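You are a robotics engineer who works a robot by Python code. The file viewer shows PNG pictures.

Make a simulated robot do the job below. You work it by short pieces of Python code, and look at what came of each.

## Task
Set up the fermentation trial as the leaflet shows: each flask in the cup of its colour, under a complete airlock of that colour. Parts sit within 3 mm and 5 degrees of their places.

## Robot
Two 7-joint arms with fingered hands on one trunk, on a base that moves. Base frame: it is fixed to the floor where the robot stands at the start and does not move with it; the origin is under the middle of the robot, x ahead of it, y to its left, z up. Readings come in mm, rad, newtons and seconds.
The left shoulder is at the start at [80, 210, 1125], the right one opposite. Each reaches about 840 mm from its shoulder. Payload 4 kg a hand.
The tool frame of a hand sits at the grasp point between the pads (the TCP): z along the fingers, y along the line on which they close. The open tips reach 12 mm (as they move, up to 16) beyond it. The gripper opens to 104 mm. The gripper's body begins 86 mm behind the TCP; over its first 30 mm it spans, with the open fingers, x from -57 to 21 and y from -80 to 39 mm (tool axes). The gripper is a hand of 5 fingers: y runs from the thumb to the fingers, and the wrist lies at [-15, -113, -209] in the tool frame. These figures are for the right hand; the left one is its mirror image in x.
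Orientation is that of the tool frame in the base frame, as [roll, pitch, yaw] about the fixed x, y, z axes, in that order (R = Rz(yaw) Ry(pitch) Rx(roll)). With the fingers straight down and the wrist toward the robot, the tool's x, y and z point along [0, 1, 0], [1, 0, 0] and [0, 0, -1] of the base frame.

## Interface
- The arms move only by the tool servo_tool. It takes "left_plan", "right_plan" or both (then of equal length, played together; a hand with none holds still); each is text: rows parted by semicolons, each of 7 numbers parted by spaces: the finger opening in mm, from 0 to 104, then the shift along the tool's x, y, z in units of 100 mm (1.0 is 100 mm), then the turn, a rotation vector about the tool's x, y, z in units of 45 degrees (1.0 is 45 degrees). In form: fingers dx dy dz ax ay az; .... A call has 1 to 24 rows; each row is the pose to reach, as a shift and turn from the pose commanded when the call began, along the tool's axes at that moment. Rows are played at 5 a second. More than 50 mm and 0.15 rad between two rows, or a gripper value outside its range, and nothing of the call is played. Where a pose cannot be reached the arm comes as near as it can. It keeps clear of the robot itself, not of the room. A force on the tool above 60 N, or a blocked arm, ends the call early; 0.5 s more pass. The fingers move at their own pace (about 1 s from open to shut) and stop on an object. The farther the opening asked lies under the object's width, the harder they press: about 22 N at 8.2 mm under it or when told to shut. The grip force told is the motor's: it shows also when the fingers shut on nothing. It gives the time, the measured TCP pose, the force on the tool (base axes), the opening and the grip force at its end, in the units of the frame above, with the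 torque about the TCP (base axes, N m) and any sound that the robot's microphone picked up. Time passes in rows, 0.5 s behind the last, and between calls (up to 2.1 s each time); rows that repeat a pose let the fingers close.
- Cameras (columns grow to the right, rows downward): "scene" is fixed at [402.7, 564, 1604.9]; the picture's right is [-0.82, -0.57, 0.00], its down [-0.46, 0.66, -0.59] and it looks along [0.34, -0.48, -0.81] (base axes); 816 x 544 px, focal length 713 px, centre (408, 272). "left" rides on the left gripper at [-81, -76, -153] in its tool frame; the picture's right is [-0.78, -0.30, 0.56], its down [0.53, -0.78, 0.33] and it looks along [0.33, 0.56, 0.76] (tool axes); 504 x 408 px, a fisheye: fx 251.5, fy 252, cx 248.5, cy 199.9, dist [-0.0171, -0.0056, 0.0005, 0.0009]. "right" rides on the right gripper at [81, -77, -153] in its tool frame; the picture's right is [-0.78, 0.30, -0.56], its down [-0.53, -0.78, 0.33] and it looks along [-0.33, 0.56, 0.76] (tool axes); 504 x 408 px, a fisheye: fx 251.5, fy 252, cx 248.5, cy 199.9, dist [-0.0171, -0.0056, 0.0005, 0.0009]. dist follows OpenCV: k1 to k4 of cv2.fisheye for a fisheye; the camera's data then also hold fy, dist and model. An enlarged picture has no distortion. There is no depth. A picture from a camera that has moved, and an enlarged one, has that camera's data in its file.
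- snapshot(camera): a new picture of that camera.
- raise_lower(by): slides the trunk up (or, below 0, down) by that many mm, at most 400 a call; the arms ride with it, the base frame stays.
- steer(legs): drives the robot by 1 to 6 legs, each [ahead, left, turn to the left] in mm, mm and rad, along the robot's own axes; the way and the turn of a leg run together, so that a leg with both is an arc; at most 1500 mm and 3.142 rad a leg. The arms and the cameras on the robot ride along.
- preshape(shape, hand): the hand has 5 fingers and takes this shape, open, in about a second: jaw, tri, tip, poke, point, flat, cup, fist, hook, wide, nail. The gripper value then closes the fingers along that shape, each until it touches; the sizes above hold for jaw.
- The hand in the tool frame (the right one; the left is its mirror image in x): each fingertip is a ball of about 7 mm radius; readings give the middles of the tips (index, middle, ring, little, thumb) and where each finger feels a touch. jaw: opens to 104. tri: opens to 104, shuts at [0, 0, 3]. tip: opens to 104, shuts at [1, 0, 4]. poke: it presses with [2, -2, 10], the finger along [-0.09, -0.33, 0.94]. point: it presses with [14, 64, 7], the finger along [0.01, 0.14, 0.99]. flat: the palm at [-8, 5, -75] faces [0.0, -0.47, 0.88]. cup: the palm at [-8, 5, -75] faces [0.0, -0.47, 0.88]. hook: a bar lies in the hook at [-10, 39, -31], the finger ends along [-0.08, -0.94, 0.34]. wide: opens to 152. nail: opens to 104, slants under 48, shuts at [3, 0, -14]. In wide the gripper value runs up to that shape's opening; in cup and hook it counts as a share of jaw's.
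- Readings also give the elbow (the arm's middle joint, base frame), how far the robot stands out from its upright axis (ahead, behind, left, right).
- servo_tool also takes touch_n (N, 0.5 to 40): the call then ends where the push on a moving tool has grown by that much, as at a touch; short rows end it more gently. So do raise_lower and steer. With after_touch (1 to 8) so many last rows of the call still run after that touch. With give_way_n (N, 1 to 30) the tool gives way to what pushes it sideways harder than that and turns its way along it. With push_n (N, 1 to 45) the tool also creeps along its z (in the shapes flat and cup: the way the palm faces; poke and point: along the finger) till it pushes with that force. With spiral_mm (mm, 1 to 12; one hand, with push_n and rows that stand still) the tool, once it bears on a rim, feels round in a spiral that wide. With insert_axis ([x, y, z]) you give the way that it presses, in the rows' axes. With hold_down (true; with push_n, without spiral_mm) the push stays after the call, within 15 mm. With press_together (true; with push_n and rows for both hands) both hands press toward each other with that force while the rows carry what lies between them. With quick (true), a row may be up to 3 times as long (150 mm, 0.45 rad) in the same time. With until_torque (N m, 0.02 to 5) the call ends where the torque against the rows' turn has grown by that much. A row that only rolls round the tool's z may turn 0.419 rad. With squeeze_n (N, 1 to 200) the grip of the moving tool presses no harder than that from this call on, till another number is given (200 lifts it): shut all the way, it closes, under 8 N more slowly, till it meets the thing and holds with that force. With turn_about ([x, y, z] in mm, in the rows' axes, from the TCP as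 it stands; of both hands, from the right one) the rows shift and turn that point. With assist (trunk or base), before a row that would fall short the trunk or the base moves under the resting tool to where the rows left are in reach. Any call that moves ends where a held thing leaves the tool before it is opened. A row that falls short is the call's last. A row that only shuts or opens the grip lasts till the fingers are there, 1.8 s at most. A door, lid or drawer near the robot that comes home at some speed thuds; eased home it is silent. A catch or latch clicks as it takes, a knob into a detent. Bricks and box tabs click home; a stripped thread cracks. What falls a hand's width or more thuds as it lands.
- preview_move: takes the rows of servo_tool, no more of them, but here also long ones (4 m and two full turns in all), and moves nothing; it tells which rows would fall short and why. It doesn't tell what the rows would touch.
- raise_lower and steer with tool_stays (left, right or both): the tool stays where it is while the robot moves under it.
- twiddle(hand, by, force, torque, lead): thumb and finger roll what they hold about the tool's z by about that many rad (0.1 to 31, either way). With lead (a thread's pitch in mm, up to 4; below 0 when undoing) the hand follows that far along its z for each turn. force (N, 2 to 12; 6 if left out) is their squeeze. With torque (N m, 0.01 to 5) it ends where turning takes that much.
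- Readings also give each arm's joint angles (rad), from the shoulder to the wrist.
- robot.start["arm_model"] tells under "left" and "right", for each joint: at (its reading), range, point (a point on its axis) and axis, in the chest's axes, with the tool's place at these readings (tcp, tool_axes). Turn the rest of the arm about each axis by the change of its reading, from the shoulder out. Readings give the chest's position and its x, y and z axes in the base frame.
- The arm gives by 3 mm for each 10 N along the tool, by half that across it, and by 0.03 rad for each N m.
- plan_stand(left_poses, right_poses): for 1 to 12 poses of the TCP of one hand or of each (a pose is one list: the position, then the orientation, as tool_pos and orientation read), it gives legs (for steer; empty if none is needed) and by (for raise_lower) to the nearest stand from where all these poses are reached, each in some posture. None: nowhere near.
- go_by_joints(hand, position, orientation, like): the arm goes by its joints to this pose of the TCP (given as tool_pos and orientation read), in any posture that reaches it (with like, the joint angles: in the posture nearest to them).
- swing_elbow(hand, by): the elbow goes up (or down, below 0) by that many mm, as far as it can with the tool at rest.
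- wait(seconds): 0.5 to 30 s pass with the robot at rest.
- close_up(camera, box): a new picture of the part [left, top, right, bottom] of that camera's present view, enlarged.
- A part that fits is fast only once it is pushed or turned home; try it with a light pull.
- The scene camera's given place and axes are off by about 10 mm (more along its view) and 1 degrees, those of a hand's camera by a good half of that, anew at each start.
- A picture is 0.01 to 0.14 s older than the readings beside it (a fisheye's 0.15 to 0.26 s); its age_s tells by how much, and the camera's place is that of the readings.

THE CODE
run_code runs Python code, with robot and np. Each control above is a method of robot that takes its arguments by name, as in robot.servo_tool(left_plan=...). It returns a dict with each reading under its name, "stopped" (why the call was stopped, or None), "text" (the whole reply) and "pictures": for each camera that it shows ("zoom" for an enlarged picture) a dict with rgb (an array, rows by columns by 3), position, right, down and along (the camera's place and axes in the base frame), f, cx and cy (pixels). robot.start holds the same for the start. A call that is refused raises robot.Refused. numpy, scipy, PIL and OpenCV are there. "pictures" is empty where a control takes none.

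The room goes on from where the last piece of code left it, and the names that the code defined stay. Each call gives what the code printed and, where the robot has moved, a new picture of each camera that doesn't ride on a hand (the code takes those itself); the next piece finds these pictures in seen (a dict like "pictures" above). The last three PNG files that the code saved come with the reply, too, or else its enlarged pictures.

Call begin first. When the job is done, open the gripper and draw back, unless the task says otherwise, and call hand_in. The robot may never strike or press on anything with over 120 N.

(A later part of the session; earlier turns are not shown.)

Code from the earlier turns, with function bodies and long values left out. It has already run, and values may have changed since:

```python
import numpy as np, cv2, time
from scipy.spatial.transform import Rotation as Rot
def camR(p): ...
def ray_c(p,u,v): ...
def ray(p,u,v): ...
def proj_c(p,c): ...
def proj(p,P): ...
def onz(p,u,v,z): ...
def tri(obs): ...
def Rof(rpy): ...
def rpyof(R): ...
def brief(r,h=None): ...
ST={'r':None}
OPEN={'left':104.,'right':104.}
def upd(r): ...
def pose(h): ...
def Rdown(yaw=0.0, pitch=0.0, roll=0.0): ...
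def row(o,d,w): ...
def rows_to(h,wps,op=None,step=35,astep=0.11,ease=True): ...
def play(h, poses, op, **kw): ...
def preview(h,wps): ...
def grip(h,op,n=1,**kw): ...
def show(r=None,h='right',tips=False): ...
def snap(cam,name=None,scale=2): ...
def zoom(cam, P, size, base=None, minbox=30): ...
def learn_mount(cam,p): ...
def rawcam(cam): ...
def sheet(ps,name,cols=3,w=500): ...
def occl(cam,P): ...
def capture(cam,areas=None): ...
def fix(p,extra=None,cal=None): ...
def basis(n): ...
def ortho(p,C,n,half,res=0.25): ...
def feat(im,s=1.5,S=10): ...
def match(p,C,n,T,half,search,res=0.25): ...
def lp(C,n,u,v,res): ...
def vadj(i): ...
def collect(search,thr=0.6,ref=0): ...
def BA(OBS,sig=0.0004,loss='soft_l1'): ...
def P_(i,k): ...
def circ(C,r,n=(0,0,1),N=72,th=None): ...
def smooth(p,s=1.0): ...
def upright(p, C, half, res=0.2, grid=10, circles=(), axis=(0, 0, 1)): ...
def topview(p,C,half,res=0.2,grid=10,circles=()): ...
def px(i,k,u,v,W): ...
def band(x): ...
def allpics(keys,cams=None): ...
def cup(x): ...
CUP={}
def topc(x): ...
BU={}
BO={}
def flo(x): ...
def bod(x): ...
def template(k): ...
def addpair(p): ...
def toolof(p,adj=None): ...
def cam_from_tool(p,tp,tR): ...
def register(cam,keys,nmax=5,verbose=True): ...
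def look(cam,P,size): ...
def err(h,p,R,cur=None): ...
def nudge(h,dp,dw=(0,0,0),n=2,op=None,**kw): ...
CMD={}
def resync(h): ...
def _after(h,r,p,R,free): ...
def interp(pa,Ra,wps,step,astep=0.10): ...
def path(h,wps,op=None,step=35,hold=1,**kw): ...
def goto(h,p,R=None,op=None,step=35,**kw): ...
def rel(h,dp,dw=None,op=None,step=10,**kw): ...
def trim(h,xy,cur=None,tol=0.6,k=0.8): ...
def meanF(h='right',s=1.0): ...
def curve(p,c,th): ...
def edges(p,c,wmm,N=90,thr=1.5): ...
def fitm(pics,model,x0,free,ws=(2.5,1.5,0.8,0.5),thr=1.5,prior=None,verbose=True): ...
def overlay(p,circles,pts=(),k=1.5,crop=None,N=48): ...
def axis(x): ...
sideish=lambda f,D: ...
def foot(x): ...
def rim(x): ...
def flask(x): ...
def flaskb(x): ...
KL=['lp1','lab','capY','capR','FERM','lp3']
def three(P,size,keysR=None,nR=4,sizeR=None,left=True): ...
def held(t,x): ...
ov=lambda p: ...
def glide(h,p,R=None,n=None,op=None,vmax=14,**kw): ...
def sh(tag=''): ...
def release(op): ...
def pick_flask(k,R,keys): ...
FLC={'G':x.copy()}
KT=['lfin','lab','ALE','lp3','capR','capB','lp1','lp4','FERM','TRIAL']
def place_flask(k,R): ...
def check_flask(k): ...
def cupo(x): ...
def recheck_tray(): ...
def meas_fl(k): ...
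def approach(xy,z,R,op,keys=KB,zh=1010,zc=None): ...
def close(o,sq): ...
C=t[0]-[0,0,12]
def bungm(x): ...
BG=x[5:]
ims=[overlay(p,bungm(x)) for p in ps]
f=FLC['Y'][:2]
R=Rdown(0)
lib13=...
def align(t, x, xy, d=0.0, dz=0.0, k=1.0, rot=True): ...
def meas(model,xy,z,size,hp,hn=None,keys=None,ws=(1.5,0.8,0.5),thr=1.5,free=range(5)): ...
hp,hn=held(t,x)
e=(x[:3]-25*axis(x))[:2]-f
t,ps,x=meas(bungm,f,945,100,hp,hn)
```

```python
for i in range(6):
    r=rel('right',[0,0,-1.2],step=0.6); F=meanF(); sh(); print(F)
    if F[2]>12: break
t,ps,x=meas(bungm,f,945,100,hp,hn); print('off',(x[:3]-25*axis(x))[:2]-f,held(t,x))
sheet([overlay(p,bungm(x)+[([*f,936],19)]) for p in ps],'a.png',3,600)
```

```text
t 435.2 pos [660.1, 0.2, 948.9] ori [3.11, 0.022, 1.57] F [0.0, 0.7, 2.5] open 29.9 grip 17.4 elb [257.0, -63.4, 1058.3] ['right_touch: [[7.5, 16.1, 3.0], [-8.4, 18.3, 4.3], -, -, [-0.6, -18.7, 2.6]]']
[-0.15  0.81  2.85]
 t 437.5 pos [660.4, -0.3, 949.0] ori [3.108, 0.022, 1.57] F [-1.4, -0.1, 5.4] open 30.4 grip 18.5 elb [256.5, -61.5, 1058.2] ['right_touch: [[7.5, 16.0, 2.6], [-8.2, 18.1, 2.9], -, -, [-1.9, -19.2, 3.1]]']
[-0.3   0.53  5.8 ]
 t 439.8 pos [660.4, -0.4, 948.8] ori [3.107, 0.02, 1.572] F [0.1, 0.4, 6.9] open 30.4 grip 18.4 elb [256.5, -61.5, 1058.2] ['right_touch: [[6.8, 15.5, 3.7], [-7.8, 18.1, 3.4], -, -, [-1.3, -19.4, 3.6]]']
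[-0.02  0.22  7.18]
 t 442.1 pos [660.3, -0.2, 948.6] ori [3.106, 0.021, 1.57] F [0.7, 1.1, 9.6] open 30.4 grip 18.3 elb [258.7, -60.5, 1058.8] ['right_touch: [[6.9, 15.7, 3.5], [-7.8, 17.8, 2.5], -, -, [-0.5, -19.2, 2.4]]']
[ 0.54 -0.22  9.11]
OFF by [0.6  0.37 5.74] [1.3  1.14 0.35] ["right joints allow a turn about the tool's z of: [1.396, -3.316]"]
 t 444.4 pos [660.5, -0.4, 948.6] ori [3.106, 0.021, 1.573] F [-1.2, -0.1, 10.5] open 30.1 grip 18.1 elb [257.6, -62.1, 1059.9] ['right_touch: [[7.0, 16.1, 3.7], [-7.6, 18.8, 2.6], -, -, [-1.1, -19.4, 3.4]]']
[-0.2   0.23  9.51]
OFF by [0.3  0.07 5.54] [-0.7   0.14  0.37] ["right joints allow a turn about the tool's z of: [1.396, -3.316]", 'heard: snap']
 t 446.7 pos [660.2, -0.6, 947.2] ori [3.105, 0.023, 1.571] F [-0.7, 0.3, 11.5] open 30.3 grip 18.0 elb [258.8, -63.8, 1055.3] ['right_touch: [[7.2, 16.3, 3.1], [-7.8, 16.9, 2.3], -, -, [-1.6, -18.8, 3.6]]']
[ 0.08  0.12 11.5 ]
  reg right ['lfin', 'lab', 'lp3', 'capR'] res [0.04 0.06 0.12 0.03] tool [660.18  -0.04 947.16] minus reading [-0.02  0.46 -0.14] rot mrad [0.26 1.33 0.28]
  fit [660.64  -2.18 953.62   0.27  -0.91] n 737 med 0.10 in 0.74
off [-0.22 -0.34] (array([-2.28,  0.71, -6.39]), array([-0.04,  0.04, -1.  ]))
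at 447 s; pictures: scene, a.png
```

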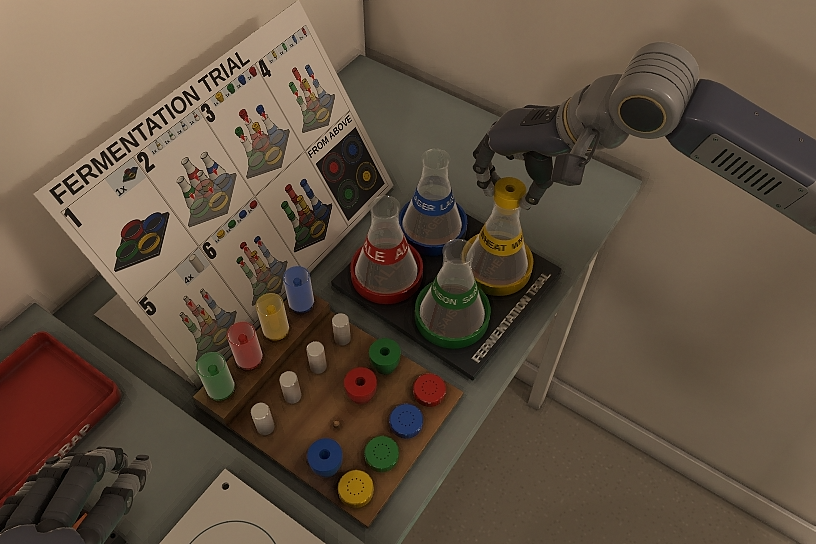

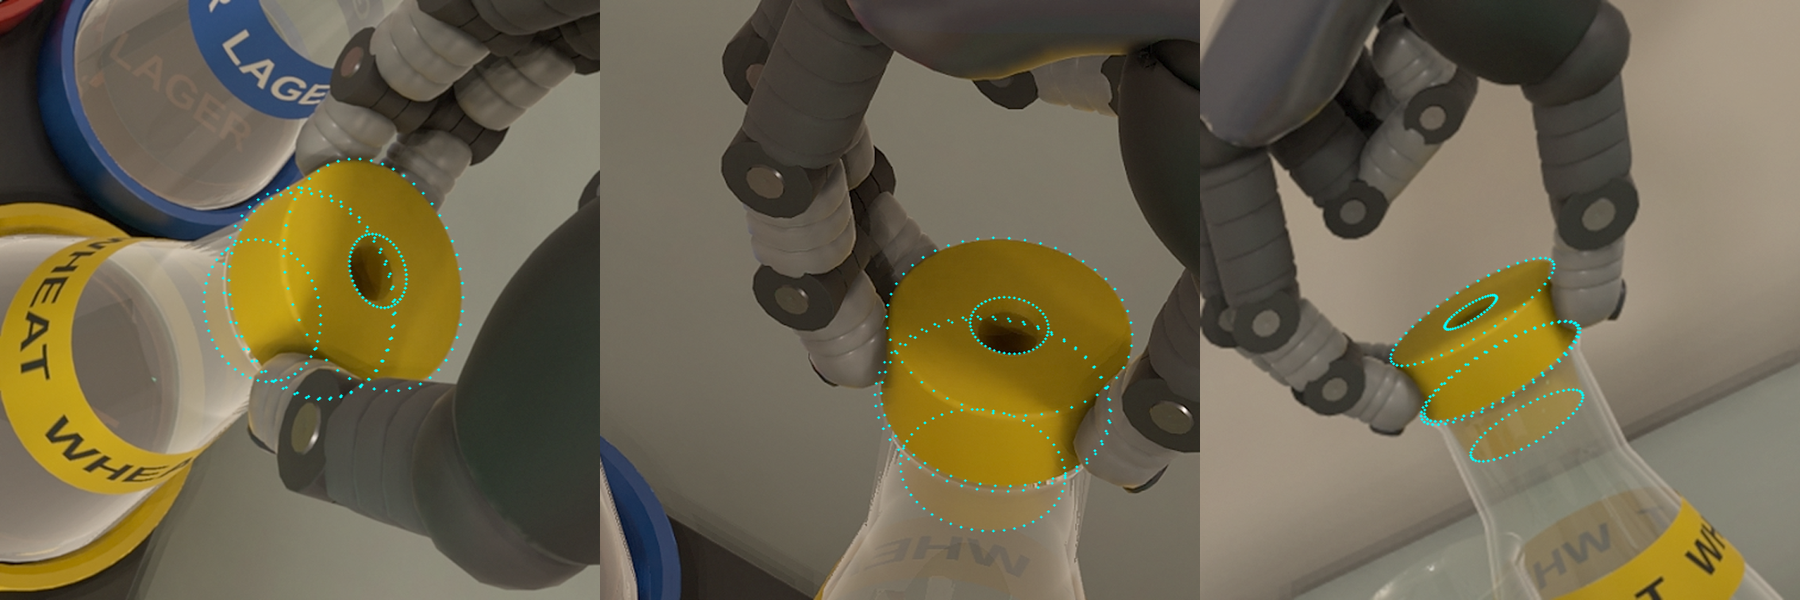

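```python
lib14=r'''
def heard(r): return [l for l in r['text'].split('\n') if 'heard' in l]
HEARD=[]
_upd0=upd if 'upd0' not in globals() else upd0
upd0=_upd0
def upd(r):
    h=heard(r)
    if h: HEARD.append((r.get('t'),h)); print('  >>>',r.get('t'),h)
    return upd0(r)
def step_z(dz,n=3):
    p,R=CMD['right'][:2]
    txt=';'.join(row(OPEN['right'],R.T@np.array([0,0,dz*min(1,(i+1)/max(n-1,1))]),[0,0,0]) for i in range(n))
    r=upd(robot.servo_tool(right_plan=txt)); CMD['right'][0]=p+[0,0,dz]
    if r['stopped']: print('STOPPED',r['stopped']); resync('right')
    F=meanF(s=0.7); print('  dz %.1f z %.1f F'%(dz,pose('right')[0][2]),F); return F
def unload(target=0.6):
    F=meanF(s=0.6)
    for i in range(8):
        if F[2]<target: break
        F=step_z(max(0.7,F[2]*0.3))
    return F
def pulltest(n=4,lim=-1.4):
    for i in range(n):
        F=step_z(0.8)
        if F[2]<lim: break
    ok=F[2]<lim
    for i in range(5):
        if F[2]>-0.5: break
        F=step_z(-0.8)
    print('pull test: fast' if ok else 'pull test: NOT fast'); return ok
'''
open('lib14.py','w').write(lib14); exec(lib14)
unload(); ok=pulltest()
release(60); resync('right'); glide('right',CMD['right'][0]+[0,0,55],Rdown(0)); sh()
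t,ps,x=meas(bungm,f,930,130,np.array([0,0,0.]),ws=(0.1,)) if False else (None,None,None)
meanF(s=0.5); t,ps=three([*f,920],130,KT)
x=fitm(ps,bungm,[*f,953.6,0,0],range(5),ws=(1.5,0.8,0.5)); xf=fitm(ps,flaskb,[*f,792.8,0,0],range(3),ws=(2,1,0.6),thr=2)
BUP={'Y':x}; FLC['Y']=xf
sheet([overlay(p,bungm(x)+flaskb(xf)) for p in ps],'a.png',3,600)
```

```text
dz 3.6 z 949.0 F [-0.44  0.88  6.59]
  dz 2.0 z 949.3 F [-0.66  0.95  3.85]
  dz 1.2 z 948.9 F [ 0.95 -0.02  2.33]
  dz 0.7 z 949.2 F [-0.56  0.04 -0.94]
  dz 0.8 z 949.2 F [ 0.36 -0.31 -1.22]
  dz 0.8 z 950.5 F [-0.04  0.43 -2.65]
  dz -0.8 z 950.3 F [ 0.18  0.02 -1.61]
  dz -0.8 z 950.1 F [0.68 0.23 0.54]
pull test: fast
 t 463.8 pos [659.1, -0.7, 1004.7] ori [3.135, -0.002, 1.569] F [-0.4, 0.4, 0.3] open 57.1 grip 0.1 elb [279.1, -92.6, 1085.1] []
  reg right ['lfin', 'lab', 'lp3', 'capR'] res [0.01 0.08 0.16 0.05] tool [ 660.04   -0.27 1003.75] minus reading [ 0.94  0.53 -0.85] rot mrad [-0.29  2.09  1.83]
  fit [661.9   -2.27 953.76   0.24  -0.77] n 764 med 0.10 in 0.77
  fit [661.95  -2.07 792.67   0.     0.  ] n 220 med 0.08 in 0.98
at 464 s; pictures: scene, a.png
```

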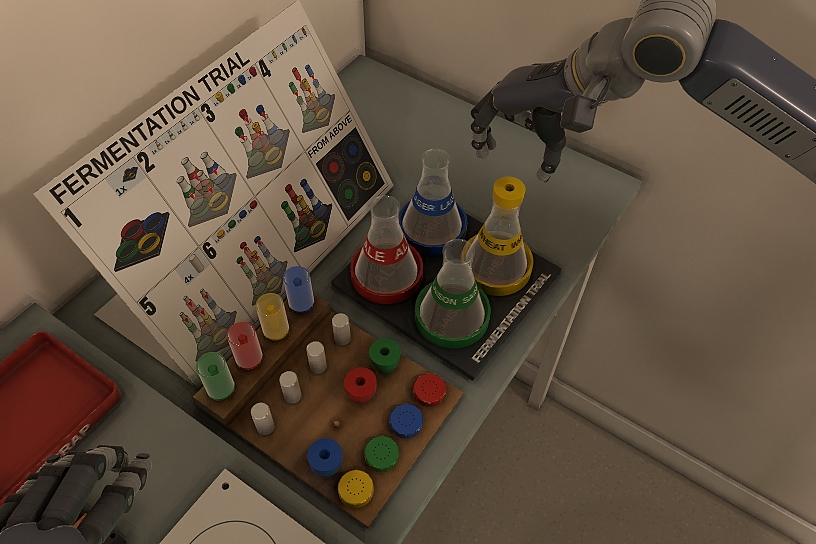

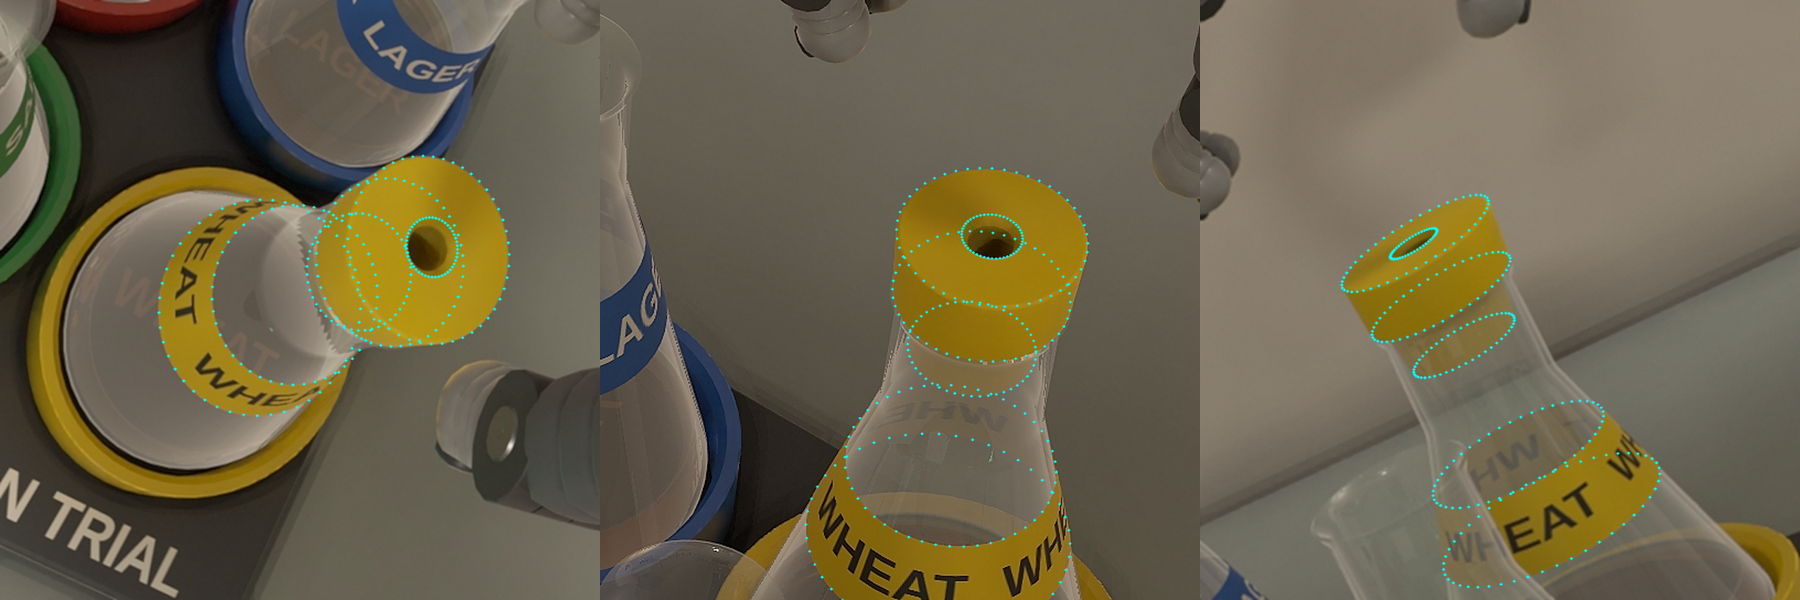

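```python
xx=fitm(ps,bungm,[*x[:3],0,0,*BG],[0,1,2,5,6,7,8,9],ws=(1.2,0.8,0.5)); BG=xx[5:]
lib15=r'''
def offs(x,xy,d): return (np.array(x[:3])-d*axis(x))[:2]-np.array(xy)
def press(fmax,step=1.3,n=12,stop_on_sound=True):
    n0=len(HEARD)
    for i in range(n):
        F=step_z(-step)
        if stop_on_sound and len(HEARD)>n0: break
        if F[2]>fmax or np.hypot(F[0],F[1])>6: break
    return len(HEARD)>n0
def locate_flask(k):
    c=FLC[k][:2]; meanF(s=0.5); t,ps=three([*c,890],150,KT)
    FLC[k]=fitm(ps,flaskb,[*c,792.8,0,0],range(3),ws=(2,1,0.6),thr=2); print(k,'flask off cup centre',FLC[k][:2]-CUP[k][:2]); return t,ps
def pick_bung(k,R):
    t=approach(BU[k][:2],818.5,R,54)
    close(43,18)
    r=rel('right',[0,0,20],step=3,touch_n=8); sh(); assert not r['stopped'] and ST['r']['right_opening']>25
    glide('right',CMD['right'][0]*[1,1,0]+[0,0,1030],vmax=25)
def put_bung(k):
    f=FLC[k][:2]; R=Rdown(0); hp=np.array([-1,1,-5.])
    glide('right',[*f,1030],R,vmax=25); glide('right',[*(f-(R@hp)[:2]),977],R)
    t,ps,x=meas(bungm,f,955,100,hp,ws=(2.5,1.5,0.8,0.5)); hp,hn=held(t,x); print('held',hp,hn); assert fitm.q[2]>0.6
    align(t,x,f,25,dz=-5)
    t,ps,x=meas(bungm,f,955,100,hp,hn); e=offs(x,f,25); print('off',e); assert np.linalg.norm(e)<2.5 and np.hypot(x[3],x[4])<2
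    gap=x[2]-953.7
    r=rel('right',[-e[0],-e[1],-(gap-5)],step=1.8,touch_n=5); sh(); assert not r['stopped']
    t,ps,x=meas(bungm,f,945,100,hp,hn); e=offs(x,f,17); print('off',e)
    r=rel('right',[-0.7*e[0],-0.7*e[1],-(x[2]-953.7)],step=1.2); print(meanF())
    ok=press(17); print('snapped',ok); sh()
    return ok
def leave(k,op=60,up=55):
    unload(1.5); release(op); resync('right'); glide('right',CMD['right'][0]+[0,0,up],Rdown(0)); sh()
def check_bung(k):
    t,ps=locate_flask(k); f=FLC[k][:2]; ps=[look(c,[*f,940],80) for c in ('right','scene','left')]
    x=fitm(ps,bungm,[*f,953.7,0,0],range(5),ws=(1.5,0.8,0.5)); BUP[k]=x
    return [overlay(p,bungm(x)) for p in ps if p is not None]
'''
open('lib15.py','w').write(lib15); exec(lib15)
pick_bung('G',Rdown(-5))
ok=put_bung('G')
if ok:
    leave('G'); sheet(check_bung('G'),'a.png',3,600)
```

```text
fit [661.83  -2.15 953.76   0.     0.     6.11  17.32  18.5   33.73  13.61] n 766 med 0.12 in 0.74
  reg right ['capY', 'capR', 'capG'] res [0.04 0.05 0.02] tool [697.8  209.92 849.57] minus reading [ 0.8  -0.08 -0.53] rot mrad [ 0.12 -0.37  0.98]
  reg right ['capY', 'capR', 'capG'] res [0.04 0.09 0.02] tool [697.26 210.46 818.38] minus reading [-0.24  0.76 -0.02] rot mrad [ 0.24 -1.    1.24]
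  err [-0.24  0.68 -0.12]
  reg right ['capY', 'capR', 'capG'] res [0.04 0.09 0.02] tool [697.34 210.02 818.13] minus reading [-0.16  0.32 -0.27] rot mrad [ 0.21 -1.12  1.13]
  err [-0.15  0.25 -0.37]
 t 475.3 pos [697.5, 209.7, 818.4] ori [-3.136, 0.001, 1.486] F [-0.3, 0.4, -0.9] open 53.4 grip 0.1 elb [372.8, -15.2, 1031.7] []
soft t 477.5 pos [697.4, 209.7, 818.6] ori [-3.136, 0.001, 1.486] F [-0.7, 0.1, 1.1] open 33.6 grip 2.4 elb [372.8, -15.2, 1031.7] ['right_touch: [[6.8, 17.2, 4.1], [-7.0, 19.4, 4.2], -, -, [-0.7, -18.2, 3.1]]']
firm t 479.2 pos [697.5, 209.7, 818.4] ori [-3.136, 0.001, 1.486] F [0.0, -0.1, 0.0] open 30.3 grip 17.8 elb [372.8, -15.2, 1031.7] ['right_touch: [[7.0, 17.1, 3.9], [-8.5, 19.5, 4.6], -, -, [-0.6, -18.3, 3.0]]']
 t 481.4 pos [697.7, 209.2, 837.8] ori [-3.136, 0.001, 1.486] F [0.0, -0.4, 0.2] open 29.8 grip 18.1 elb [374.2, -15.9, 1036.7] ['right_touch: [[7.1, 17.1, 4.3], [-7.8, 19.3, 4.7], -, -, [-0.7, -17.3, 3.0]]']
  reg right ['lfin', 'ALE', 'lp3', 'capR'] res [0.16 3.14 0.03 0.14] tool [664.25 105.36 976.01] minus reading [ 0.45  0.76 -1.29] rot mrad [ 1.02 -0.17 -1.38]
  fit [665.97 103.41 981.05   1.3   -1.66] n 717 med 0.10 in 0.81
held [-1.95  1.71 -5.04] [-0.03  0.02 -1.  ]
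  reg right ['lfin', 'ALE', 'lp3', 'capR'] res [0.16 3.53 0.03 0.14] tool [664.48 106.77 971.32] minus reading [ 0.48  0.67 -0.98] rot mrad [ 1.73 -0.93  1.46]
  fit [666.1  104.99 976.13  -0.12  -0.03] n 718 med 0.12 in 0.82
off [0.49 0.72]
 t 494.1 pos [664.0, 105.6, 953.8] ori [3.12, 0.03, 1.569] F [-0.4, 0.1, -0.9] open 29.6 grip 17.6 elb [307.8, -51.7, 1049.8] ['right_touch: [[8.2, 17.0, 4.4], [-7.4, 19.2, 4.0], -, -, [-0.8, -18.5, 3.2]]']
  reg right ['lfin', 'ALE', 'lp3', 'capR'] res [0.15 3.76 0.06 0.08] tool [664.07 106.01 954.05] minus reading [-0.03  0.31  0.05] rot mrad [ 2.29 -0.56  1.75]
  fit [665.51 104.02 958.87  -0.29  -0.2 ] n 730 med 0.14 in 0.76
off [-0.07 -0.21]
[0.25 0.41 0.04]
  dz -1.3 z 948.3 F [ 0.31 -0.38  2.99]
  dz -1.3 z 947.7 F [0.25 0.04 4.79]
  dz -1.3 z 947.5 F [0.08 0.05 5.09]
  dz -1.3 z 947.3 F [-0.35 -0.02  7.17]
  dz -1.3 z 948.4 F [-0.49 -0.16  9.07]
  >>> 505.3 ['heard: snap']
  dz -1.3 z 948.2 F [-0.34 -0.06 11.2 ]
snapped True
 t 506.0 pos [665.4, 105.6, 948.2] ori [3.114, 0.027, 1.57] F [-0.4, -0.2, 10.8] open 31.5 grip 17.4 elb [309.3, -50.4, 1045.6] ['right_touch: [[6.7, 17.4, 3.1], [-7.9, 18.6, 2.3], -, -, [-1.7, -17.9, 2.2]]']
  dz 3.4 z 948.8 F [-0.43  0.13  7.87]
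  dz 2.4 z 949.1 F [-0.04  0.6   3.61]
  dz 1.1 z 949.2 F [-0.54  1.13  2.03]
  dz 0.7 z 949.2 F [-0.63  0.68  0.35]
 t 517.2 pos [664.1, 105.9, 1004.2] ori [3.138, 0.006, 1.571] F [-0.6, -0.6, -0.2] open 57.9 grip 0.2 elb [340.8, -70.4, 1070.2] []
  reg right ['lfin', 'lp3', 'capR', 'capB'] res [0.06 0.08 0.06 0.01] tool [ 664.76  105.46 1003.31] minus reading [ 0.56 -0.24 -0.79] rot mrad [ 1.29 -0.14 -0.64]
  fit [665.2  103.71 793.28   0.     0.  ] n 242 med 0.04 in 1.00
G flask off cup centre [-0.8   0.58]
  fit [665.2  103.35 954.     0.34  -0.63] n 700 med 0.12 in 0.79
at 518 s; pictures: scene, a.png
```

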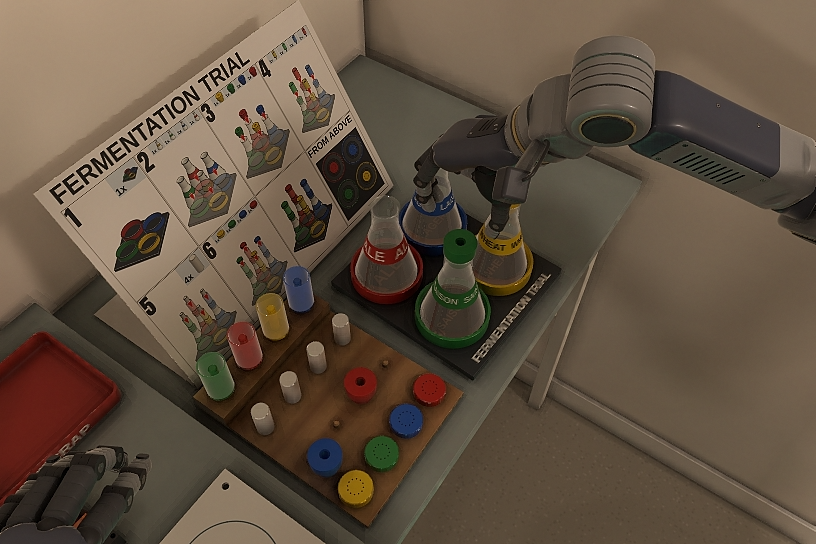

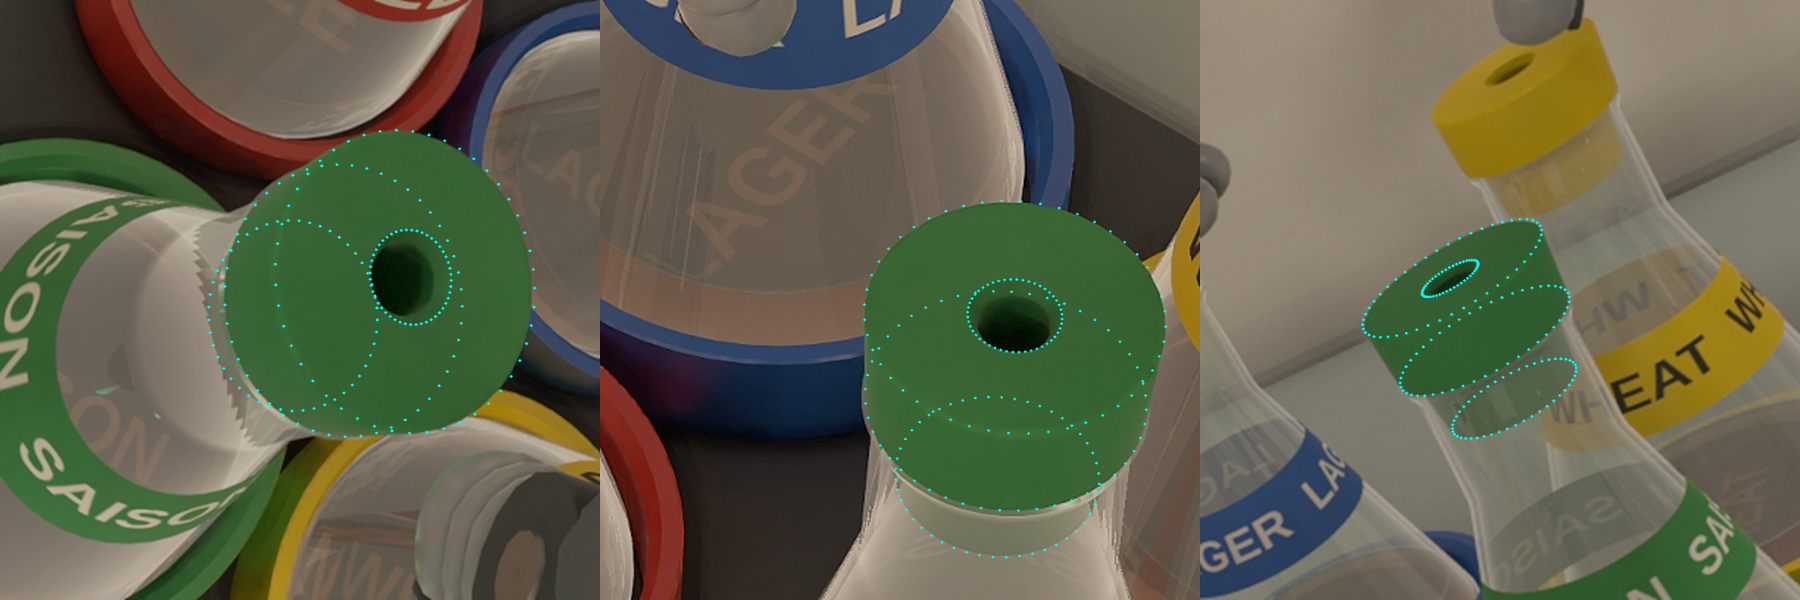

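```python
KT.remove('ALE')
pick_bung('B',Rdown(0))
ok=put_bung('B')
if ok:
    leave('B'); sheet(check_bung('B'),'a.png',3,600)
```

```text
reg right ['capY', 'capG', 'capB'] res [0.05 0.04 0.05] tool [675.   357.73 850.11] minus reading [-0.9   1.03 -0.99] rot mrad [ 1.11 -0.32  0.19]
  reg right ['lp1', 'lp3', 'FERM'] res [0.04 0.01 0.03] tool [673.95 355.55 819.08] minus reading [0.25 0.65 0.48] rot mrad [ 0.73 -0.24  1.79]
  err [-0.76 -0.01  0.58]
  reg right ['lp1', 'lp3', 'FERM'] res [0.03 0.03 0.04] tool [674.   355.77 818.26] minus reading [-1.6   0.77 -0.94] rot mrad [1.48 0.54 0.59]
  err [-0.71  0.21 -0.24]
  reg right ['lp1', 'lp3', 'FERM'] res [0.03 0.03 0.02] tool [674.85 356.24 818.58] minus reading [-0.75  1.24 -0.62] rot mrad [1.32 0.2  1.29]
  err [0.15 0.68 0.08]
 t 529.5 pos [675.6, 355.0, 819.2] ori [-3.138, 0.0, 1.57] F [-0.2, 0.1, -0.5] open 53.1 grip 0.1 elb [449.7, 59.6, 1040.2] []
soft t 531.7 pos [675.3, 355.1, 819.5] ori [-3.138, 0.0, 1.57] F [0.3, -0.6, 1.6] open 31.9 grip 3.5 elb [449.7, 59.6, 1040.2] ['right_touch: [[7.2, 17.4, 3.9], [-6.8, 18.2, 4.4], -, -, [-0.9, -18.9, 3.5]]']
firm t 533.4 pos [675.6, 354.9, 819.1] ori [-3.138, 0.0, 1.57] F [1.7, 0.2, -0.1] open 29.0 grip 18.2 elb [449.7, 59.6, 1040.2] ['right_touch: [[7.1, 17.1, 3.9], [-7.5, 18.2, 3.8], -, -, [-1.0, -18.4, 3.5]]']
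 t 535.6 pos [674.9, 354.9, 838.4] ori [-3.138, 0.0, 1.57] F [0.1, 0.8, -0.4] open 29.6 grip 17.9 elb [456.4, 56.5, 1043.6] ['right_touch: [[7.2, 17.1, 4.2], [-8.8, 17.8, 3.8], -, -, [-0.4, -18.9, 3.6]]']
  reg right ['lfin', 'lab', 'lp3', 'lp4'] res [0.06 0.18 0.15 0.08] tool [769.85  -4.94 976.43] minus reading [-0.35 -0.24 -1.07] rot mrad [ 0.75 -0.35  0.41]
  fit [770.87  -6.17 981.34   0.87  -0.09] n 708 med 0.10 in 0.74
held [-1.22  1.   -4.92] [ 0.    0.01 -1.  ]
  reg right ['lfin', 'lab', 'lp3', 'lp4'] res [0.05 0.07 0.03 0.07] tool [770.59  -5.09 971.3 ] minus reading [ 0.29 -0.79  0.7 ] rot mrad [ 1.21 -0.01 -0.01]
  fit [771.42  -6.3  976.42  -0.11   0.02] n 719 med 0.11 in 0.76
off [0.26 0.23]
 t 552.0 pos [769.7, -5.3, 954.8] ori [3.127, 0.002, 1.571] F [-0.8, 0.2, -1.0] open 27.7 grip 17.9 elb [365.9, -64.0, 1074.3] ['right_touch: [[6.7, 17.3, 4.7], [-7.3, 18.0, 4.2], -, -, [-0.3, -19.2, 2.7]]']
  reg right ['lfin', 'lab', 'lp3', 'lp4'] res [0.09 0.14 0.11 0.09] tool [770.25  -5.41 954.05] minus reading [ 0.45 -0.21 -0.85] rot mrad [ 0.5   1.4  -1.42]
  fit [771.16  -6.76 958.83   0.01   0.01] n 716 med 0.13 in 0.75
off [-0.06 -0.23]
[ 0.23 -0.22 -0.14]
  dz -1.3 z 948.9 F [0.   0.39 1.36]
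  dz -1.3 z 949.0 F [0.7  0.55 4.79]
  dz -1.3 z 949.0 F [0.6  0.34 4.99]
  dz -1.3 z 948.4 F [ 0.22 -0.23  7.63]
  dz -1.3 z 947.3 F [-0.21  0.16  9.02]
  >>> 563.1 ['heard: snap']
  dz -1.3 z 947.0 F [-1.75  0.33 11.04]
snapped True
 t 563.8 pos [770.2, -5.1, 947.0] ori [3.123, 0.003, 1.568] F [-1.4, -0.1, 11.3] open 29.1 grip 17.8 elb [365.7, -61.1, 1070.6] ['right_touch: [[8.6, 15.9, 3.5], [-8.7, 17.5, 2.6], -, -, [-1.4, -18.6, 2.4]]']
  dz 3.5 z 947.5 F [-0.03  0.32  5.07]
  dz 1.5 z 947.7 F [0.58 0.54 3.05]
  dz 0.9 z 948.8 F [ 0.26 -0.29  2.03]
  dz 0.7 z 948.7 F [ 0.26 -0.68  2.32]
  dz 0.7 z 949.6 F [-0.51  0.18  0.45]
 t 576.3 pos [770.0, -5.6, 1004.1] ori [3.139, -0.001, 1.57] F [-0.6, 0.9, -0.5] open 61.3 grip 0.1 elb [380.1, -78.2, 1097.7] []
  reg right ['lfin', 'lab', 'lp3', 'lp1'] res [0.02 0.08 0.15 0.03] tool [ 770.1    -5.23 1003.13] minus reading [-0.3  -0.03 -0.97] rot mrad [ 0.73  0.83 -0.12]
  fit [771.97  -5.94 793.     0.     0.  ] n 242 med 0.04 in 0.99
B flask off cup centre [1.33 0.87]
  fit [771.88  -6.03 953.98   0.09  -0.31] n 737 med 0.09 in 0.79
at 577 s; pictures: scene, a.png
```

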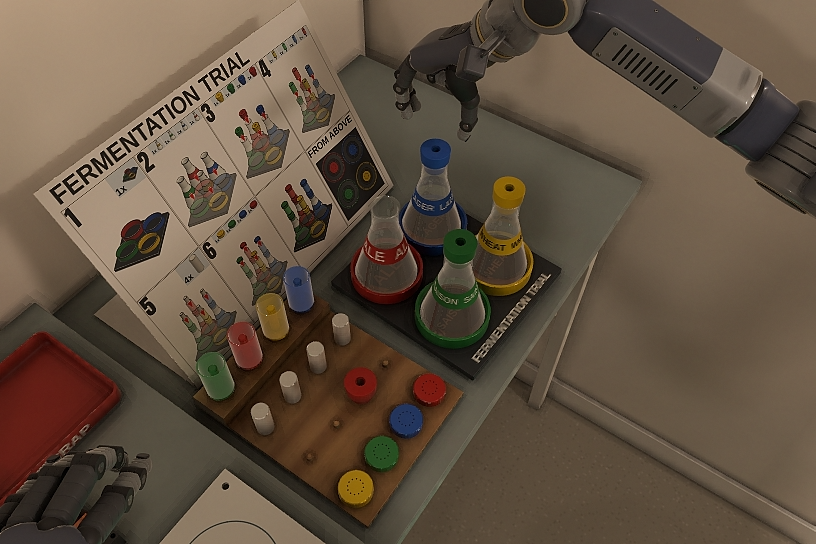

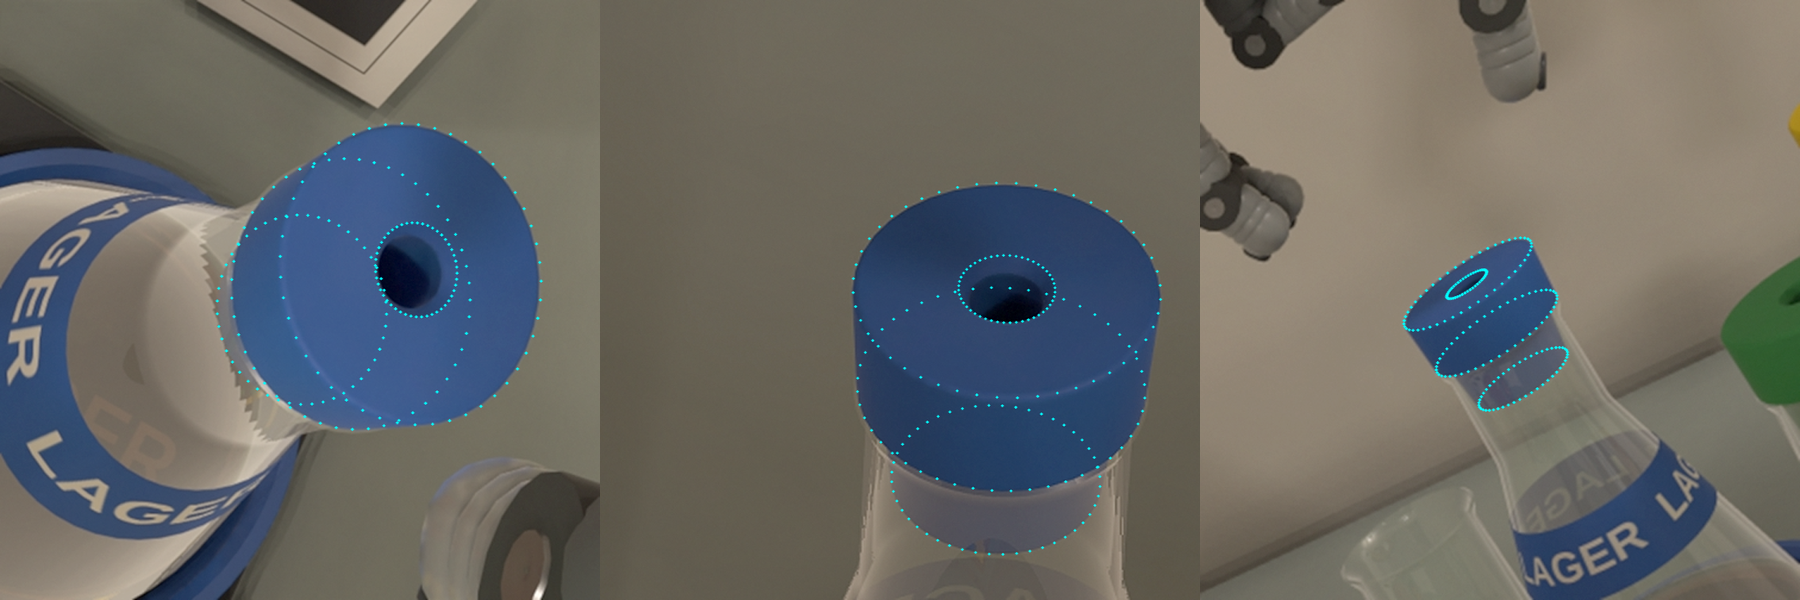

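```python
pick_bung('R',Rdown(0))
ok=put_bung('R')
if ok:
    leave('R'); sheet(check_bung('R'),'a.png',3,600)
```

```text
reg right ['capY', 'capR', 'capG'] res [0.01 0.03 0.02] tool [696.58 260.51 849.71] minus reading [ 1.18  0.81 -0.49] rot mrad [-0.54 -0.06  0.93]
  reg right ['capY', 'capR', 'capG'] res [0.07 0.09 0.04] tool [697.21 260.3  818.56] minus reading [-0.09  1.6  -0.04] rot mrad [-0.29  0.03  0.58]
  err [-0.02  0.48  0.06]
 t 588.7 pos [697.3, 258.7, 818.6] ori [-3.14, -0.001, 1.569] F [0.7, 0.5, 1.1] open 52.8 grip 0.1 elb [388.7, 15.3, 1024.4] []
soft t 591.1 pos [697.3, 258.7, 818.6] ori [-3.14, -0.001, 1.569] F [-0.3, -0.1, -0.3] open 31.9 grip 4.1 elb [388.7, 15.3, 1024.4] ['right_touch: [[7.2, 16.8, 4.4], [-7.9, 17.7, 4.3], -, -, [-0.7, -18.8, 2.5]]']
firm t 592.8 pos [697.2, 258.8, 818.5] ori [-3.14, -0.001, 1.569] F [-0.6, 0.7, 0.1] open 29.1 grip 17.9 elb [388.7, 15.3, 1024.4] ['right_touch: [[7.4, 17.5, 4.2], [-7.7, 18.6, 2.8], -, -, [-1.0, -19.4, 3.1]]']
 t 595.0 pos [698.9, 258.9, 838.3] ori [-3.14, -0.001, 1.569] F [0.5, 0.4, -0.5] open 29.1 grip 18.0 elb [390.6, 13.5, 1026.4] ['right_touch: [[7.0, 17.1, 4.2], [-8.1, 18.6, 2.9], -, -, [-1.7, -18.5, 3.3]]']
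  reg right ['lfin', 'lp3', 'capR', 'capB'] res [0.08 0.06 0.07 0.1 ] tool [775.33  99.38 975.78] minus reading [ 0.03 -0.82  0.08] rot mrad [-0.35 -0.39  0.78]
  fit [776.69  98.03 981.32   1.18  -0.34] n 723 med 0.11 in 0.73
held [-1.34  1.35 -5.54] [-0.01  0.02 -1.  ]
  reg right ['lfin', 'lp3', 'capR', 'capB'] res [0.06 0.09 0.07 0.1 ] tool [775.15  99.03 970.49] minus reading [-0.05  0.03 -1.41] rot mrad [-0.38 -0.57  1.65]
  fit [776.37  97.67 975.96  -0.01  -0.09] n 731 med 0.12 in 0.74
off [ 0.08 -0.43]
 t 608.8 pos [774.7, 99.8, 954.5] ori [3.121, 0.004, 1.568] F [-0.1, 0.1, 0.0] open 29.2 grip 18.5 elb [399.4, -40.5, 1063.1] ['right_touch: [[6.8, 17.3, 3.2], [-7.7, 18.1, 2.9], -, -, [-0.3, -19.6, 2.8]]']
  reg right ['lfin', 'lp3', 'capR', 'capB'] res [0.09 0.05 0.04 0.05] tool [775.02 100.01 953.84] minus reading [ 0.42  0.01 -0.66] rot mrad [-0.52 -0.35  1.31]
  fit [775.84  99.31 959.46  -0.47   0.35] n 716 med 0.12 in 0.75
off [-0.32  1.07]
[-0.18  0.37 -0.12]
  dz -1.3 z 947.9 F [-0.1  0.2  3.2]
  dz -1.3 z 947.7 F [-0.21 -0.62  4.92]
  dz -1.3 z 947.6 F [-0.38 -0.5   6.62]
  dz -1.3 z 947.4 F [-0.37 -0.92  8.4 ]
  dz -1.3 z 947.9 F [-0.59 -0.61  9.51]
  >>> 619.7 ['heard: snap']
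  dz -1.3 z 947.7 F [-1.35 -0.25 11.73]
snapped True
 t 620.4 pos [775.2, 99.7, 947.7] ori [3.113, 0.006, 1.571] F [-0.8, 0.0, 11.5] open 29.3 grip 17.8 elb [397.9, -33.7, 1061.1] ['right_touch: [[6.6, 16.1, 4.0], [-7.7, 17.8, 2.6], -, -, [0.2, -18.3, 2.8]]']
  dz 3.5 z 948.3 F [-0.71 -0.12  6.95]
  dz 2.1 z 948.7 F [1.17 0.41 3.21]
  dz 1.0 z 948.8 F [-0.47  1.03  1.81]
  dz 0.7 z 948.8 F [-0.35  0.61  2.3 ]
  dz 0.7 z 949.7 F [-0.3   0.36 -0.23]
 t 632.7 pos [775.8, 97.9, 1004.3] ori [3.138, 0.006, 1.569] F [0.0, 0.8, 0.0] open 57.8 grip 0.1 elb [420.2, -50.1, 1086.7] []
  reg right ['lfin', 'lab', 'lp3', 'capR'] res [0.04 0.09 0.11 0.05] tool [ 775.63   99.39 1002.72] minus reading [-0.27  1.59 -1.48] rot mrad [-1.01  1.08  0.35]
  fit [776.02  97.76 793.16   0.     0.  ] n 246 med 0.03 in 1.00
R flask off cup centre [-0.04  0.44]
  fit [775.93  97.56 954.03   0.02  -0.22] n 759 med 0.11 in 0.78
at 633 s; pictures: scene, a.png
```

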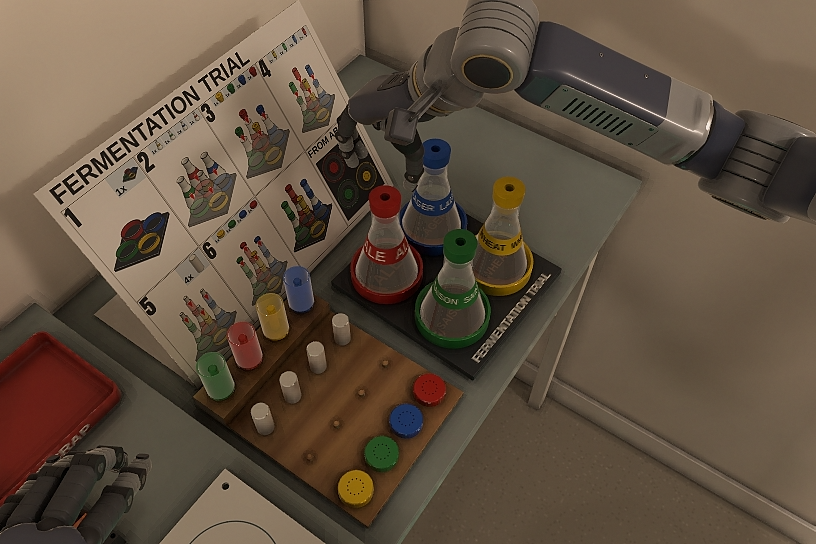

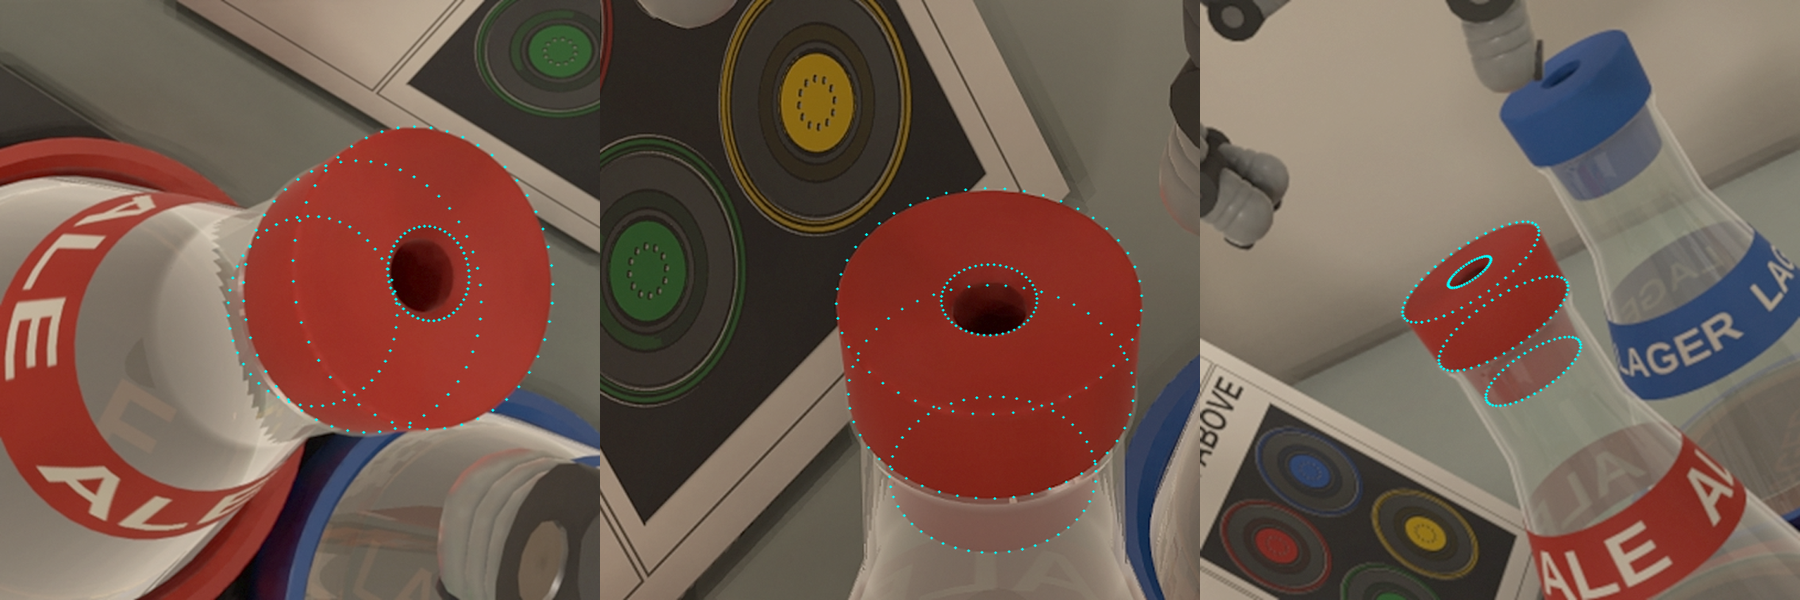

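```python
KB2=['lp1','capR','capY','lfin','capB','capG','lp3','l1x','lFERM']
t=approach(BO['B'][:2],855.5,Rdown(0),50,KB2,zh=1030,zc=900)
P=[*BO['B'][:2],850]
register('left',KL,4,verbose=False)
sheet([look('right',P,110),look('scene',P,150),look('left',P,150)],'a.png',3,600)
```

```text
reg right ['lp1'] res [0.03] tool [830.88 211.79 899.68] minus reading [ 0.18  0.29 -0.52] rot mrad [-0.47 -0.83 -0.17]
  reg right [] res [] tool [829.   210.07 855.02] minus reading [0.6  0.37 0.22] rot mrad [ 0.23  0.58 -0.79]
  err [-1.74 -0.33 -0.48]
  reg right [] res [] tool [831.17 210.66 855.23] minus reading [0.57 0.26 0.03] rot mrad [-0.71 -0.02 -0.19]
  err [ 0.43  0.26 -0.27]
 t 642.8 pos [830.6, 210.4, 855.2] ori [-3.138, 0.0, 1.571] F [0.4, 0.8, -0.6] open 49.6 grip 0.1 elb [463.1, 26.5, 1063.3] []
at 643 s; pictures: scene, a.png
```

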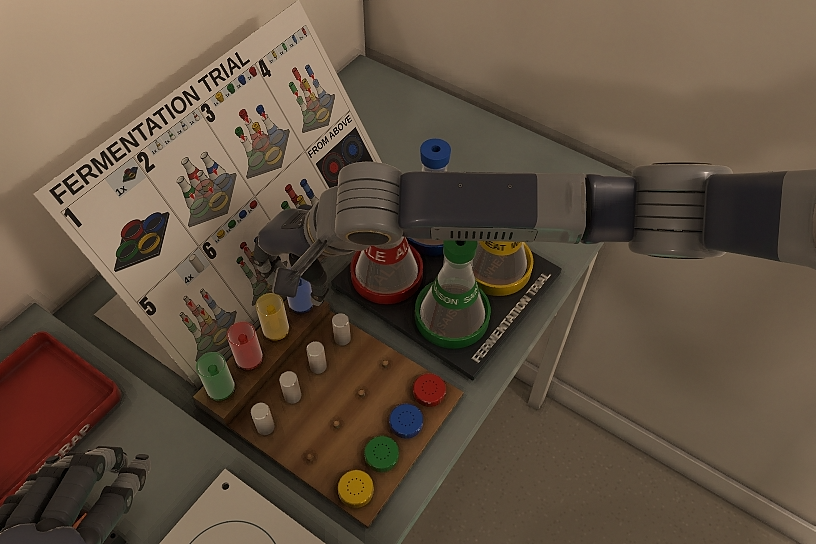

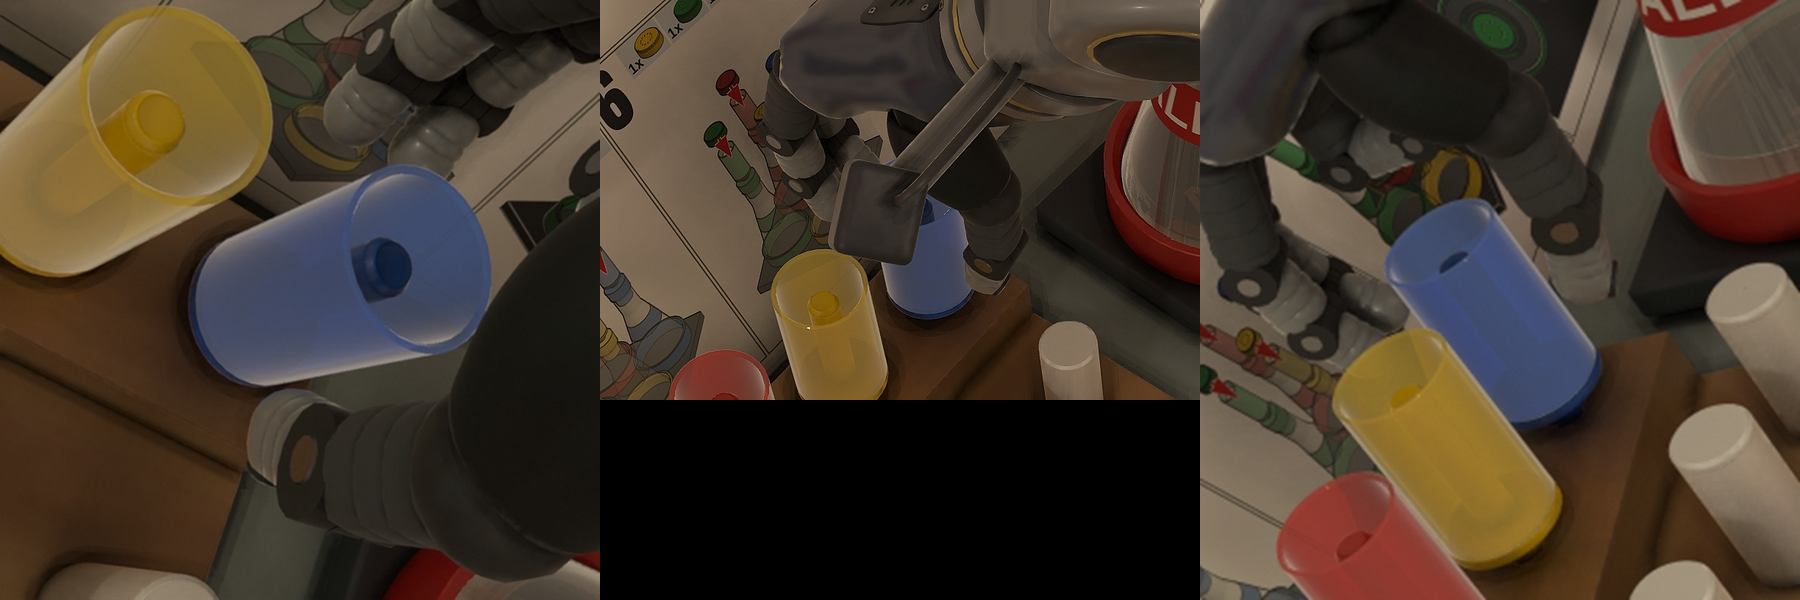

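```python
close(37,18)
r=rel('right',[0,0,20],step=2.5,touch_n=6); sh(); print(meanF()); assert not r['stopped']
r=rel('right',[0,0,25],step=3.5,touch_n=6); sh(); print(meanF()); assert not r['stopped']
glide('right',CMD['right'][0]*[1,1,0]+[0,0,1080],vmax=25)
glide('right',[730,200,1100],vmax=25); meanF(); sh()
t,ps=three(pose('right')[0]-[0,0,25],125,['lp1','lp3','lfin','capY','capR'])
C=t[0]-[0,0,25]
sheet(ps,'a.png',3,600)
sheet([upright(p,C,(30,55),0.12,5) for p in ps],'b.png',3,500)
```

```text
soft t 645.1 pos [830.5, 210.4, 855.1] ori [-3.138, 0.0, 1.569] F [0.5, -0.9, -0.7] open 26.2 grip 3.6 elb [463.1, 26.5, 1063.3] ['right_touch: [[5.8, 15.4, 3.0], [-7.8, 16.2, 4.6], -, -, [-0.2, -15.5, 3.4]]']
firm t 646.8 pos [830.5, 210.5, 855.0] ori [-3.138, 0.0, 1.571] F [-0.3, -0.2, -0.1] open 24.6 grip 17.8 elb [463.1, 26.5, 1063.3] ['right_touch: [[5.8, 14.7, 4.5], [-7.1, 17.5, 4.0], -, -, [-0.5, -15.2, 3.2]]']
 t 649.2 pos [833.3, 211.1, 874.7] ori [-3.138, 0.0, 1.571] F [0.4, 0.0, 0.6] open 23.9 grip 18.1 elb [472.0, 22.5, 1071.8] ['right_touch: [[5.8, 14.7, 2.3], [-6.9, 17.2, 4.6], -, -, [-1.3, -15.5, 3.2]]']
[ 0.05  0.01 -0.28]
 t 652.6 pos [829.9, 209.4, 901.9] ori [-3.138, 0.0, 1.571] F [1.4, 0.0, 0.0] open 23.6 grip 17.9 elb [474.2, 18.2, 1078.2] ['right_touch: [[6.2, 15.0, 2.8], [-6.8, 15.8, 4.1], -, -, [0.4, -15.3, 3.1]]']
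[-0.24 -0.21  0.12]
 t 659.7 pos [729.6, 199.7, 1099.0] ori [-3.137, -0.001, 1.568] F [0.3, 0.6, -0.5] open 23.5 grip 18.3 elb [490.5, -26.5, 1135.0] ['right_touch: [[6.2, 15.6, 3.3], [-5.6, 16.2, 3.9], -, -, [0.1, -15.8, 2.4]]']
  reg right ['lp1', 'capY', 'capR'] res [0.04 0.03 0.05] tool [ 729.25  199.74 1099.44] minus reading [-0.35  0.04  0.44] rot mrad [ 0.34 -0.09  2.35]
at 660 s; pictures: scene, a.png, b.png
```

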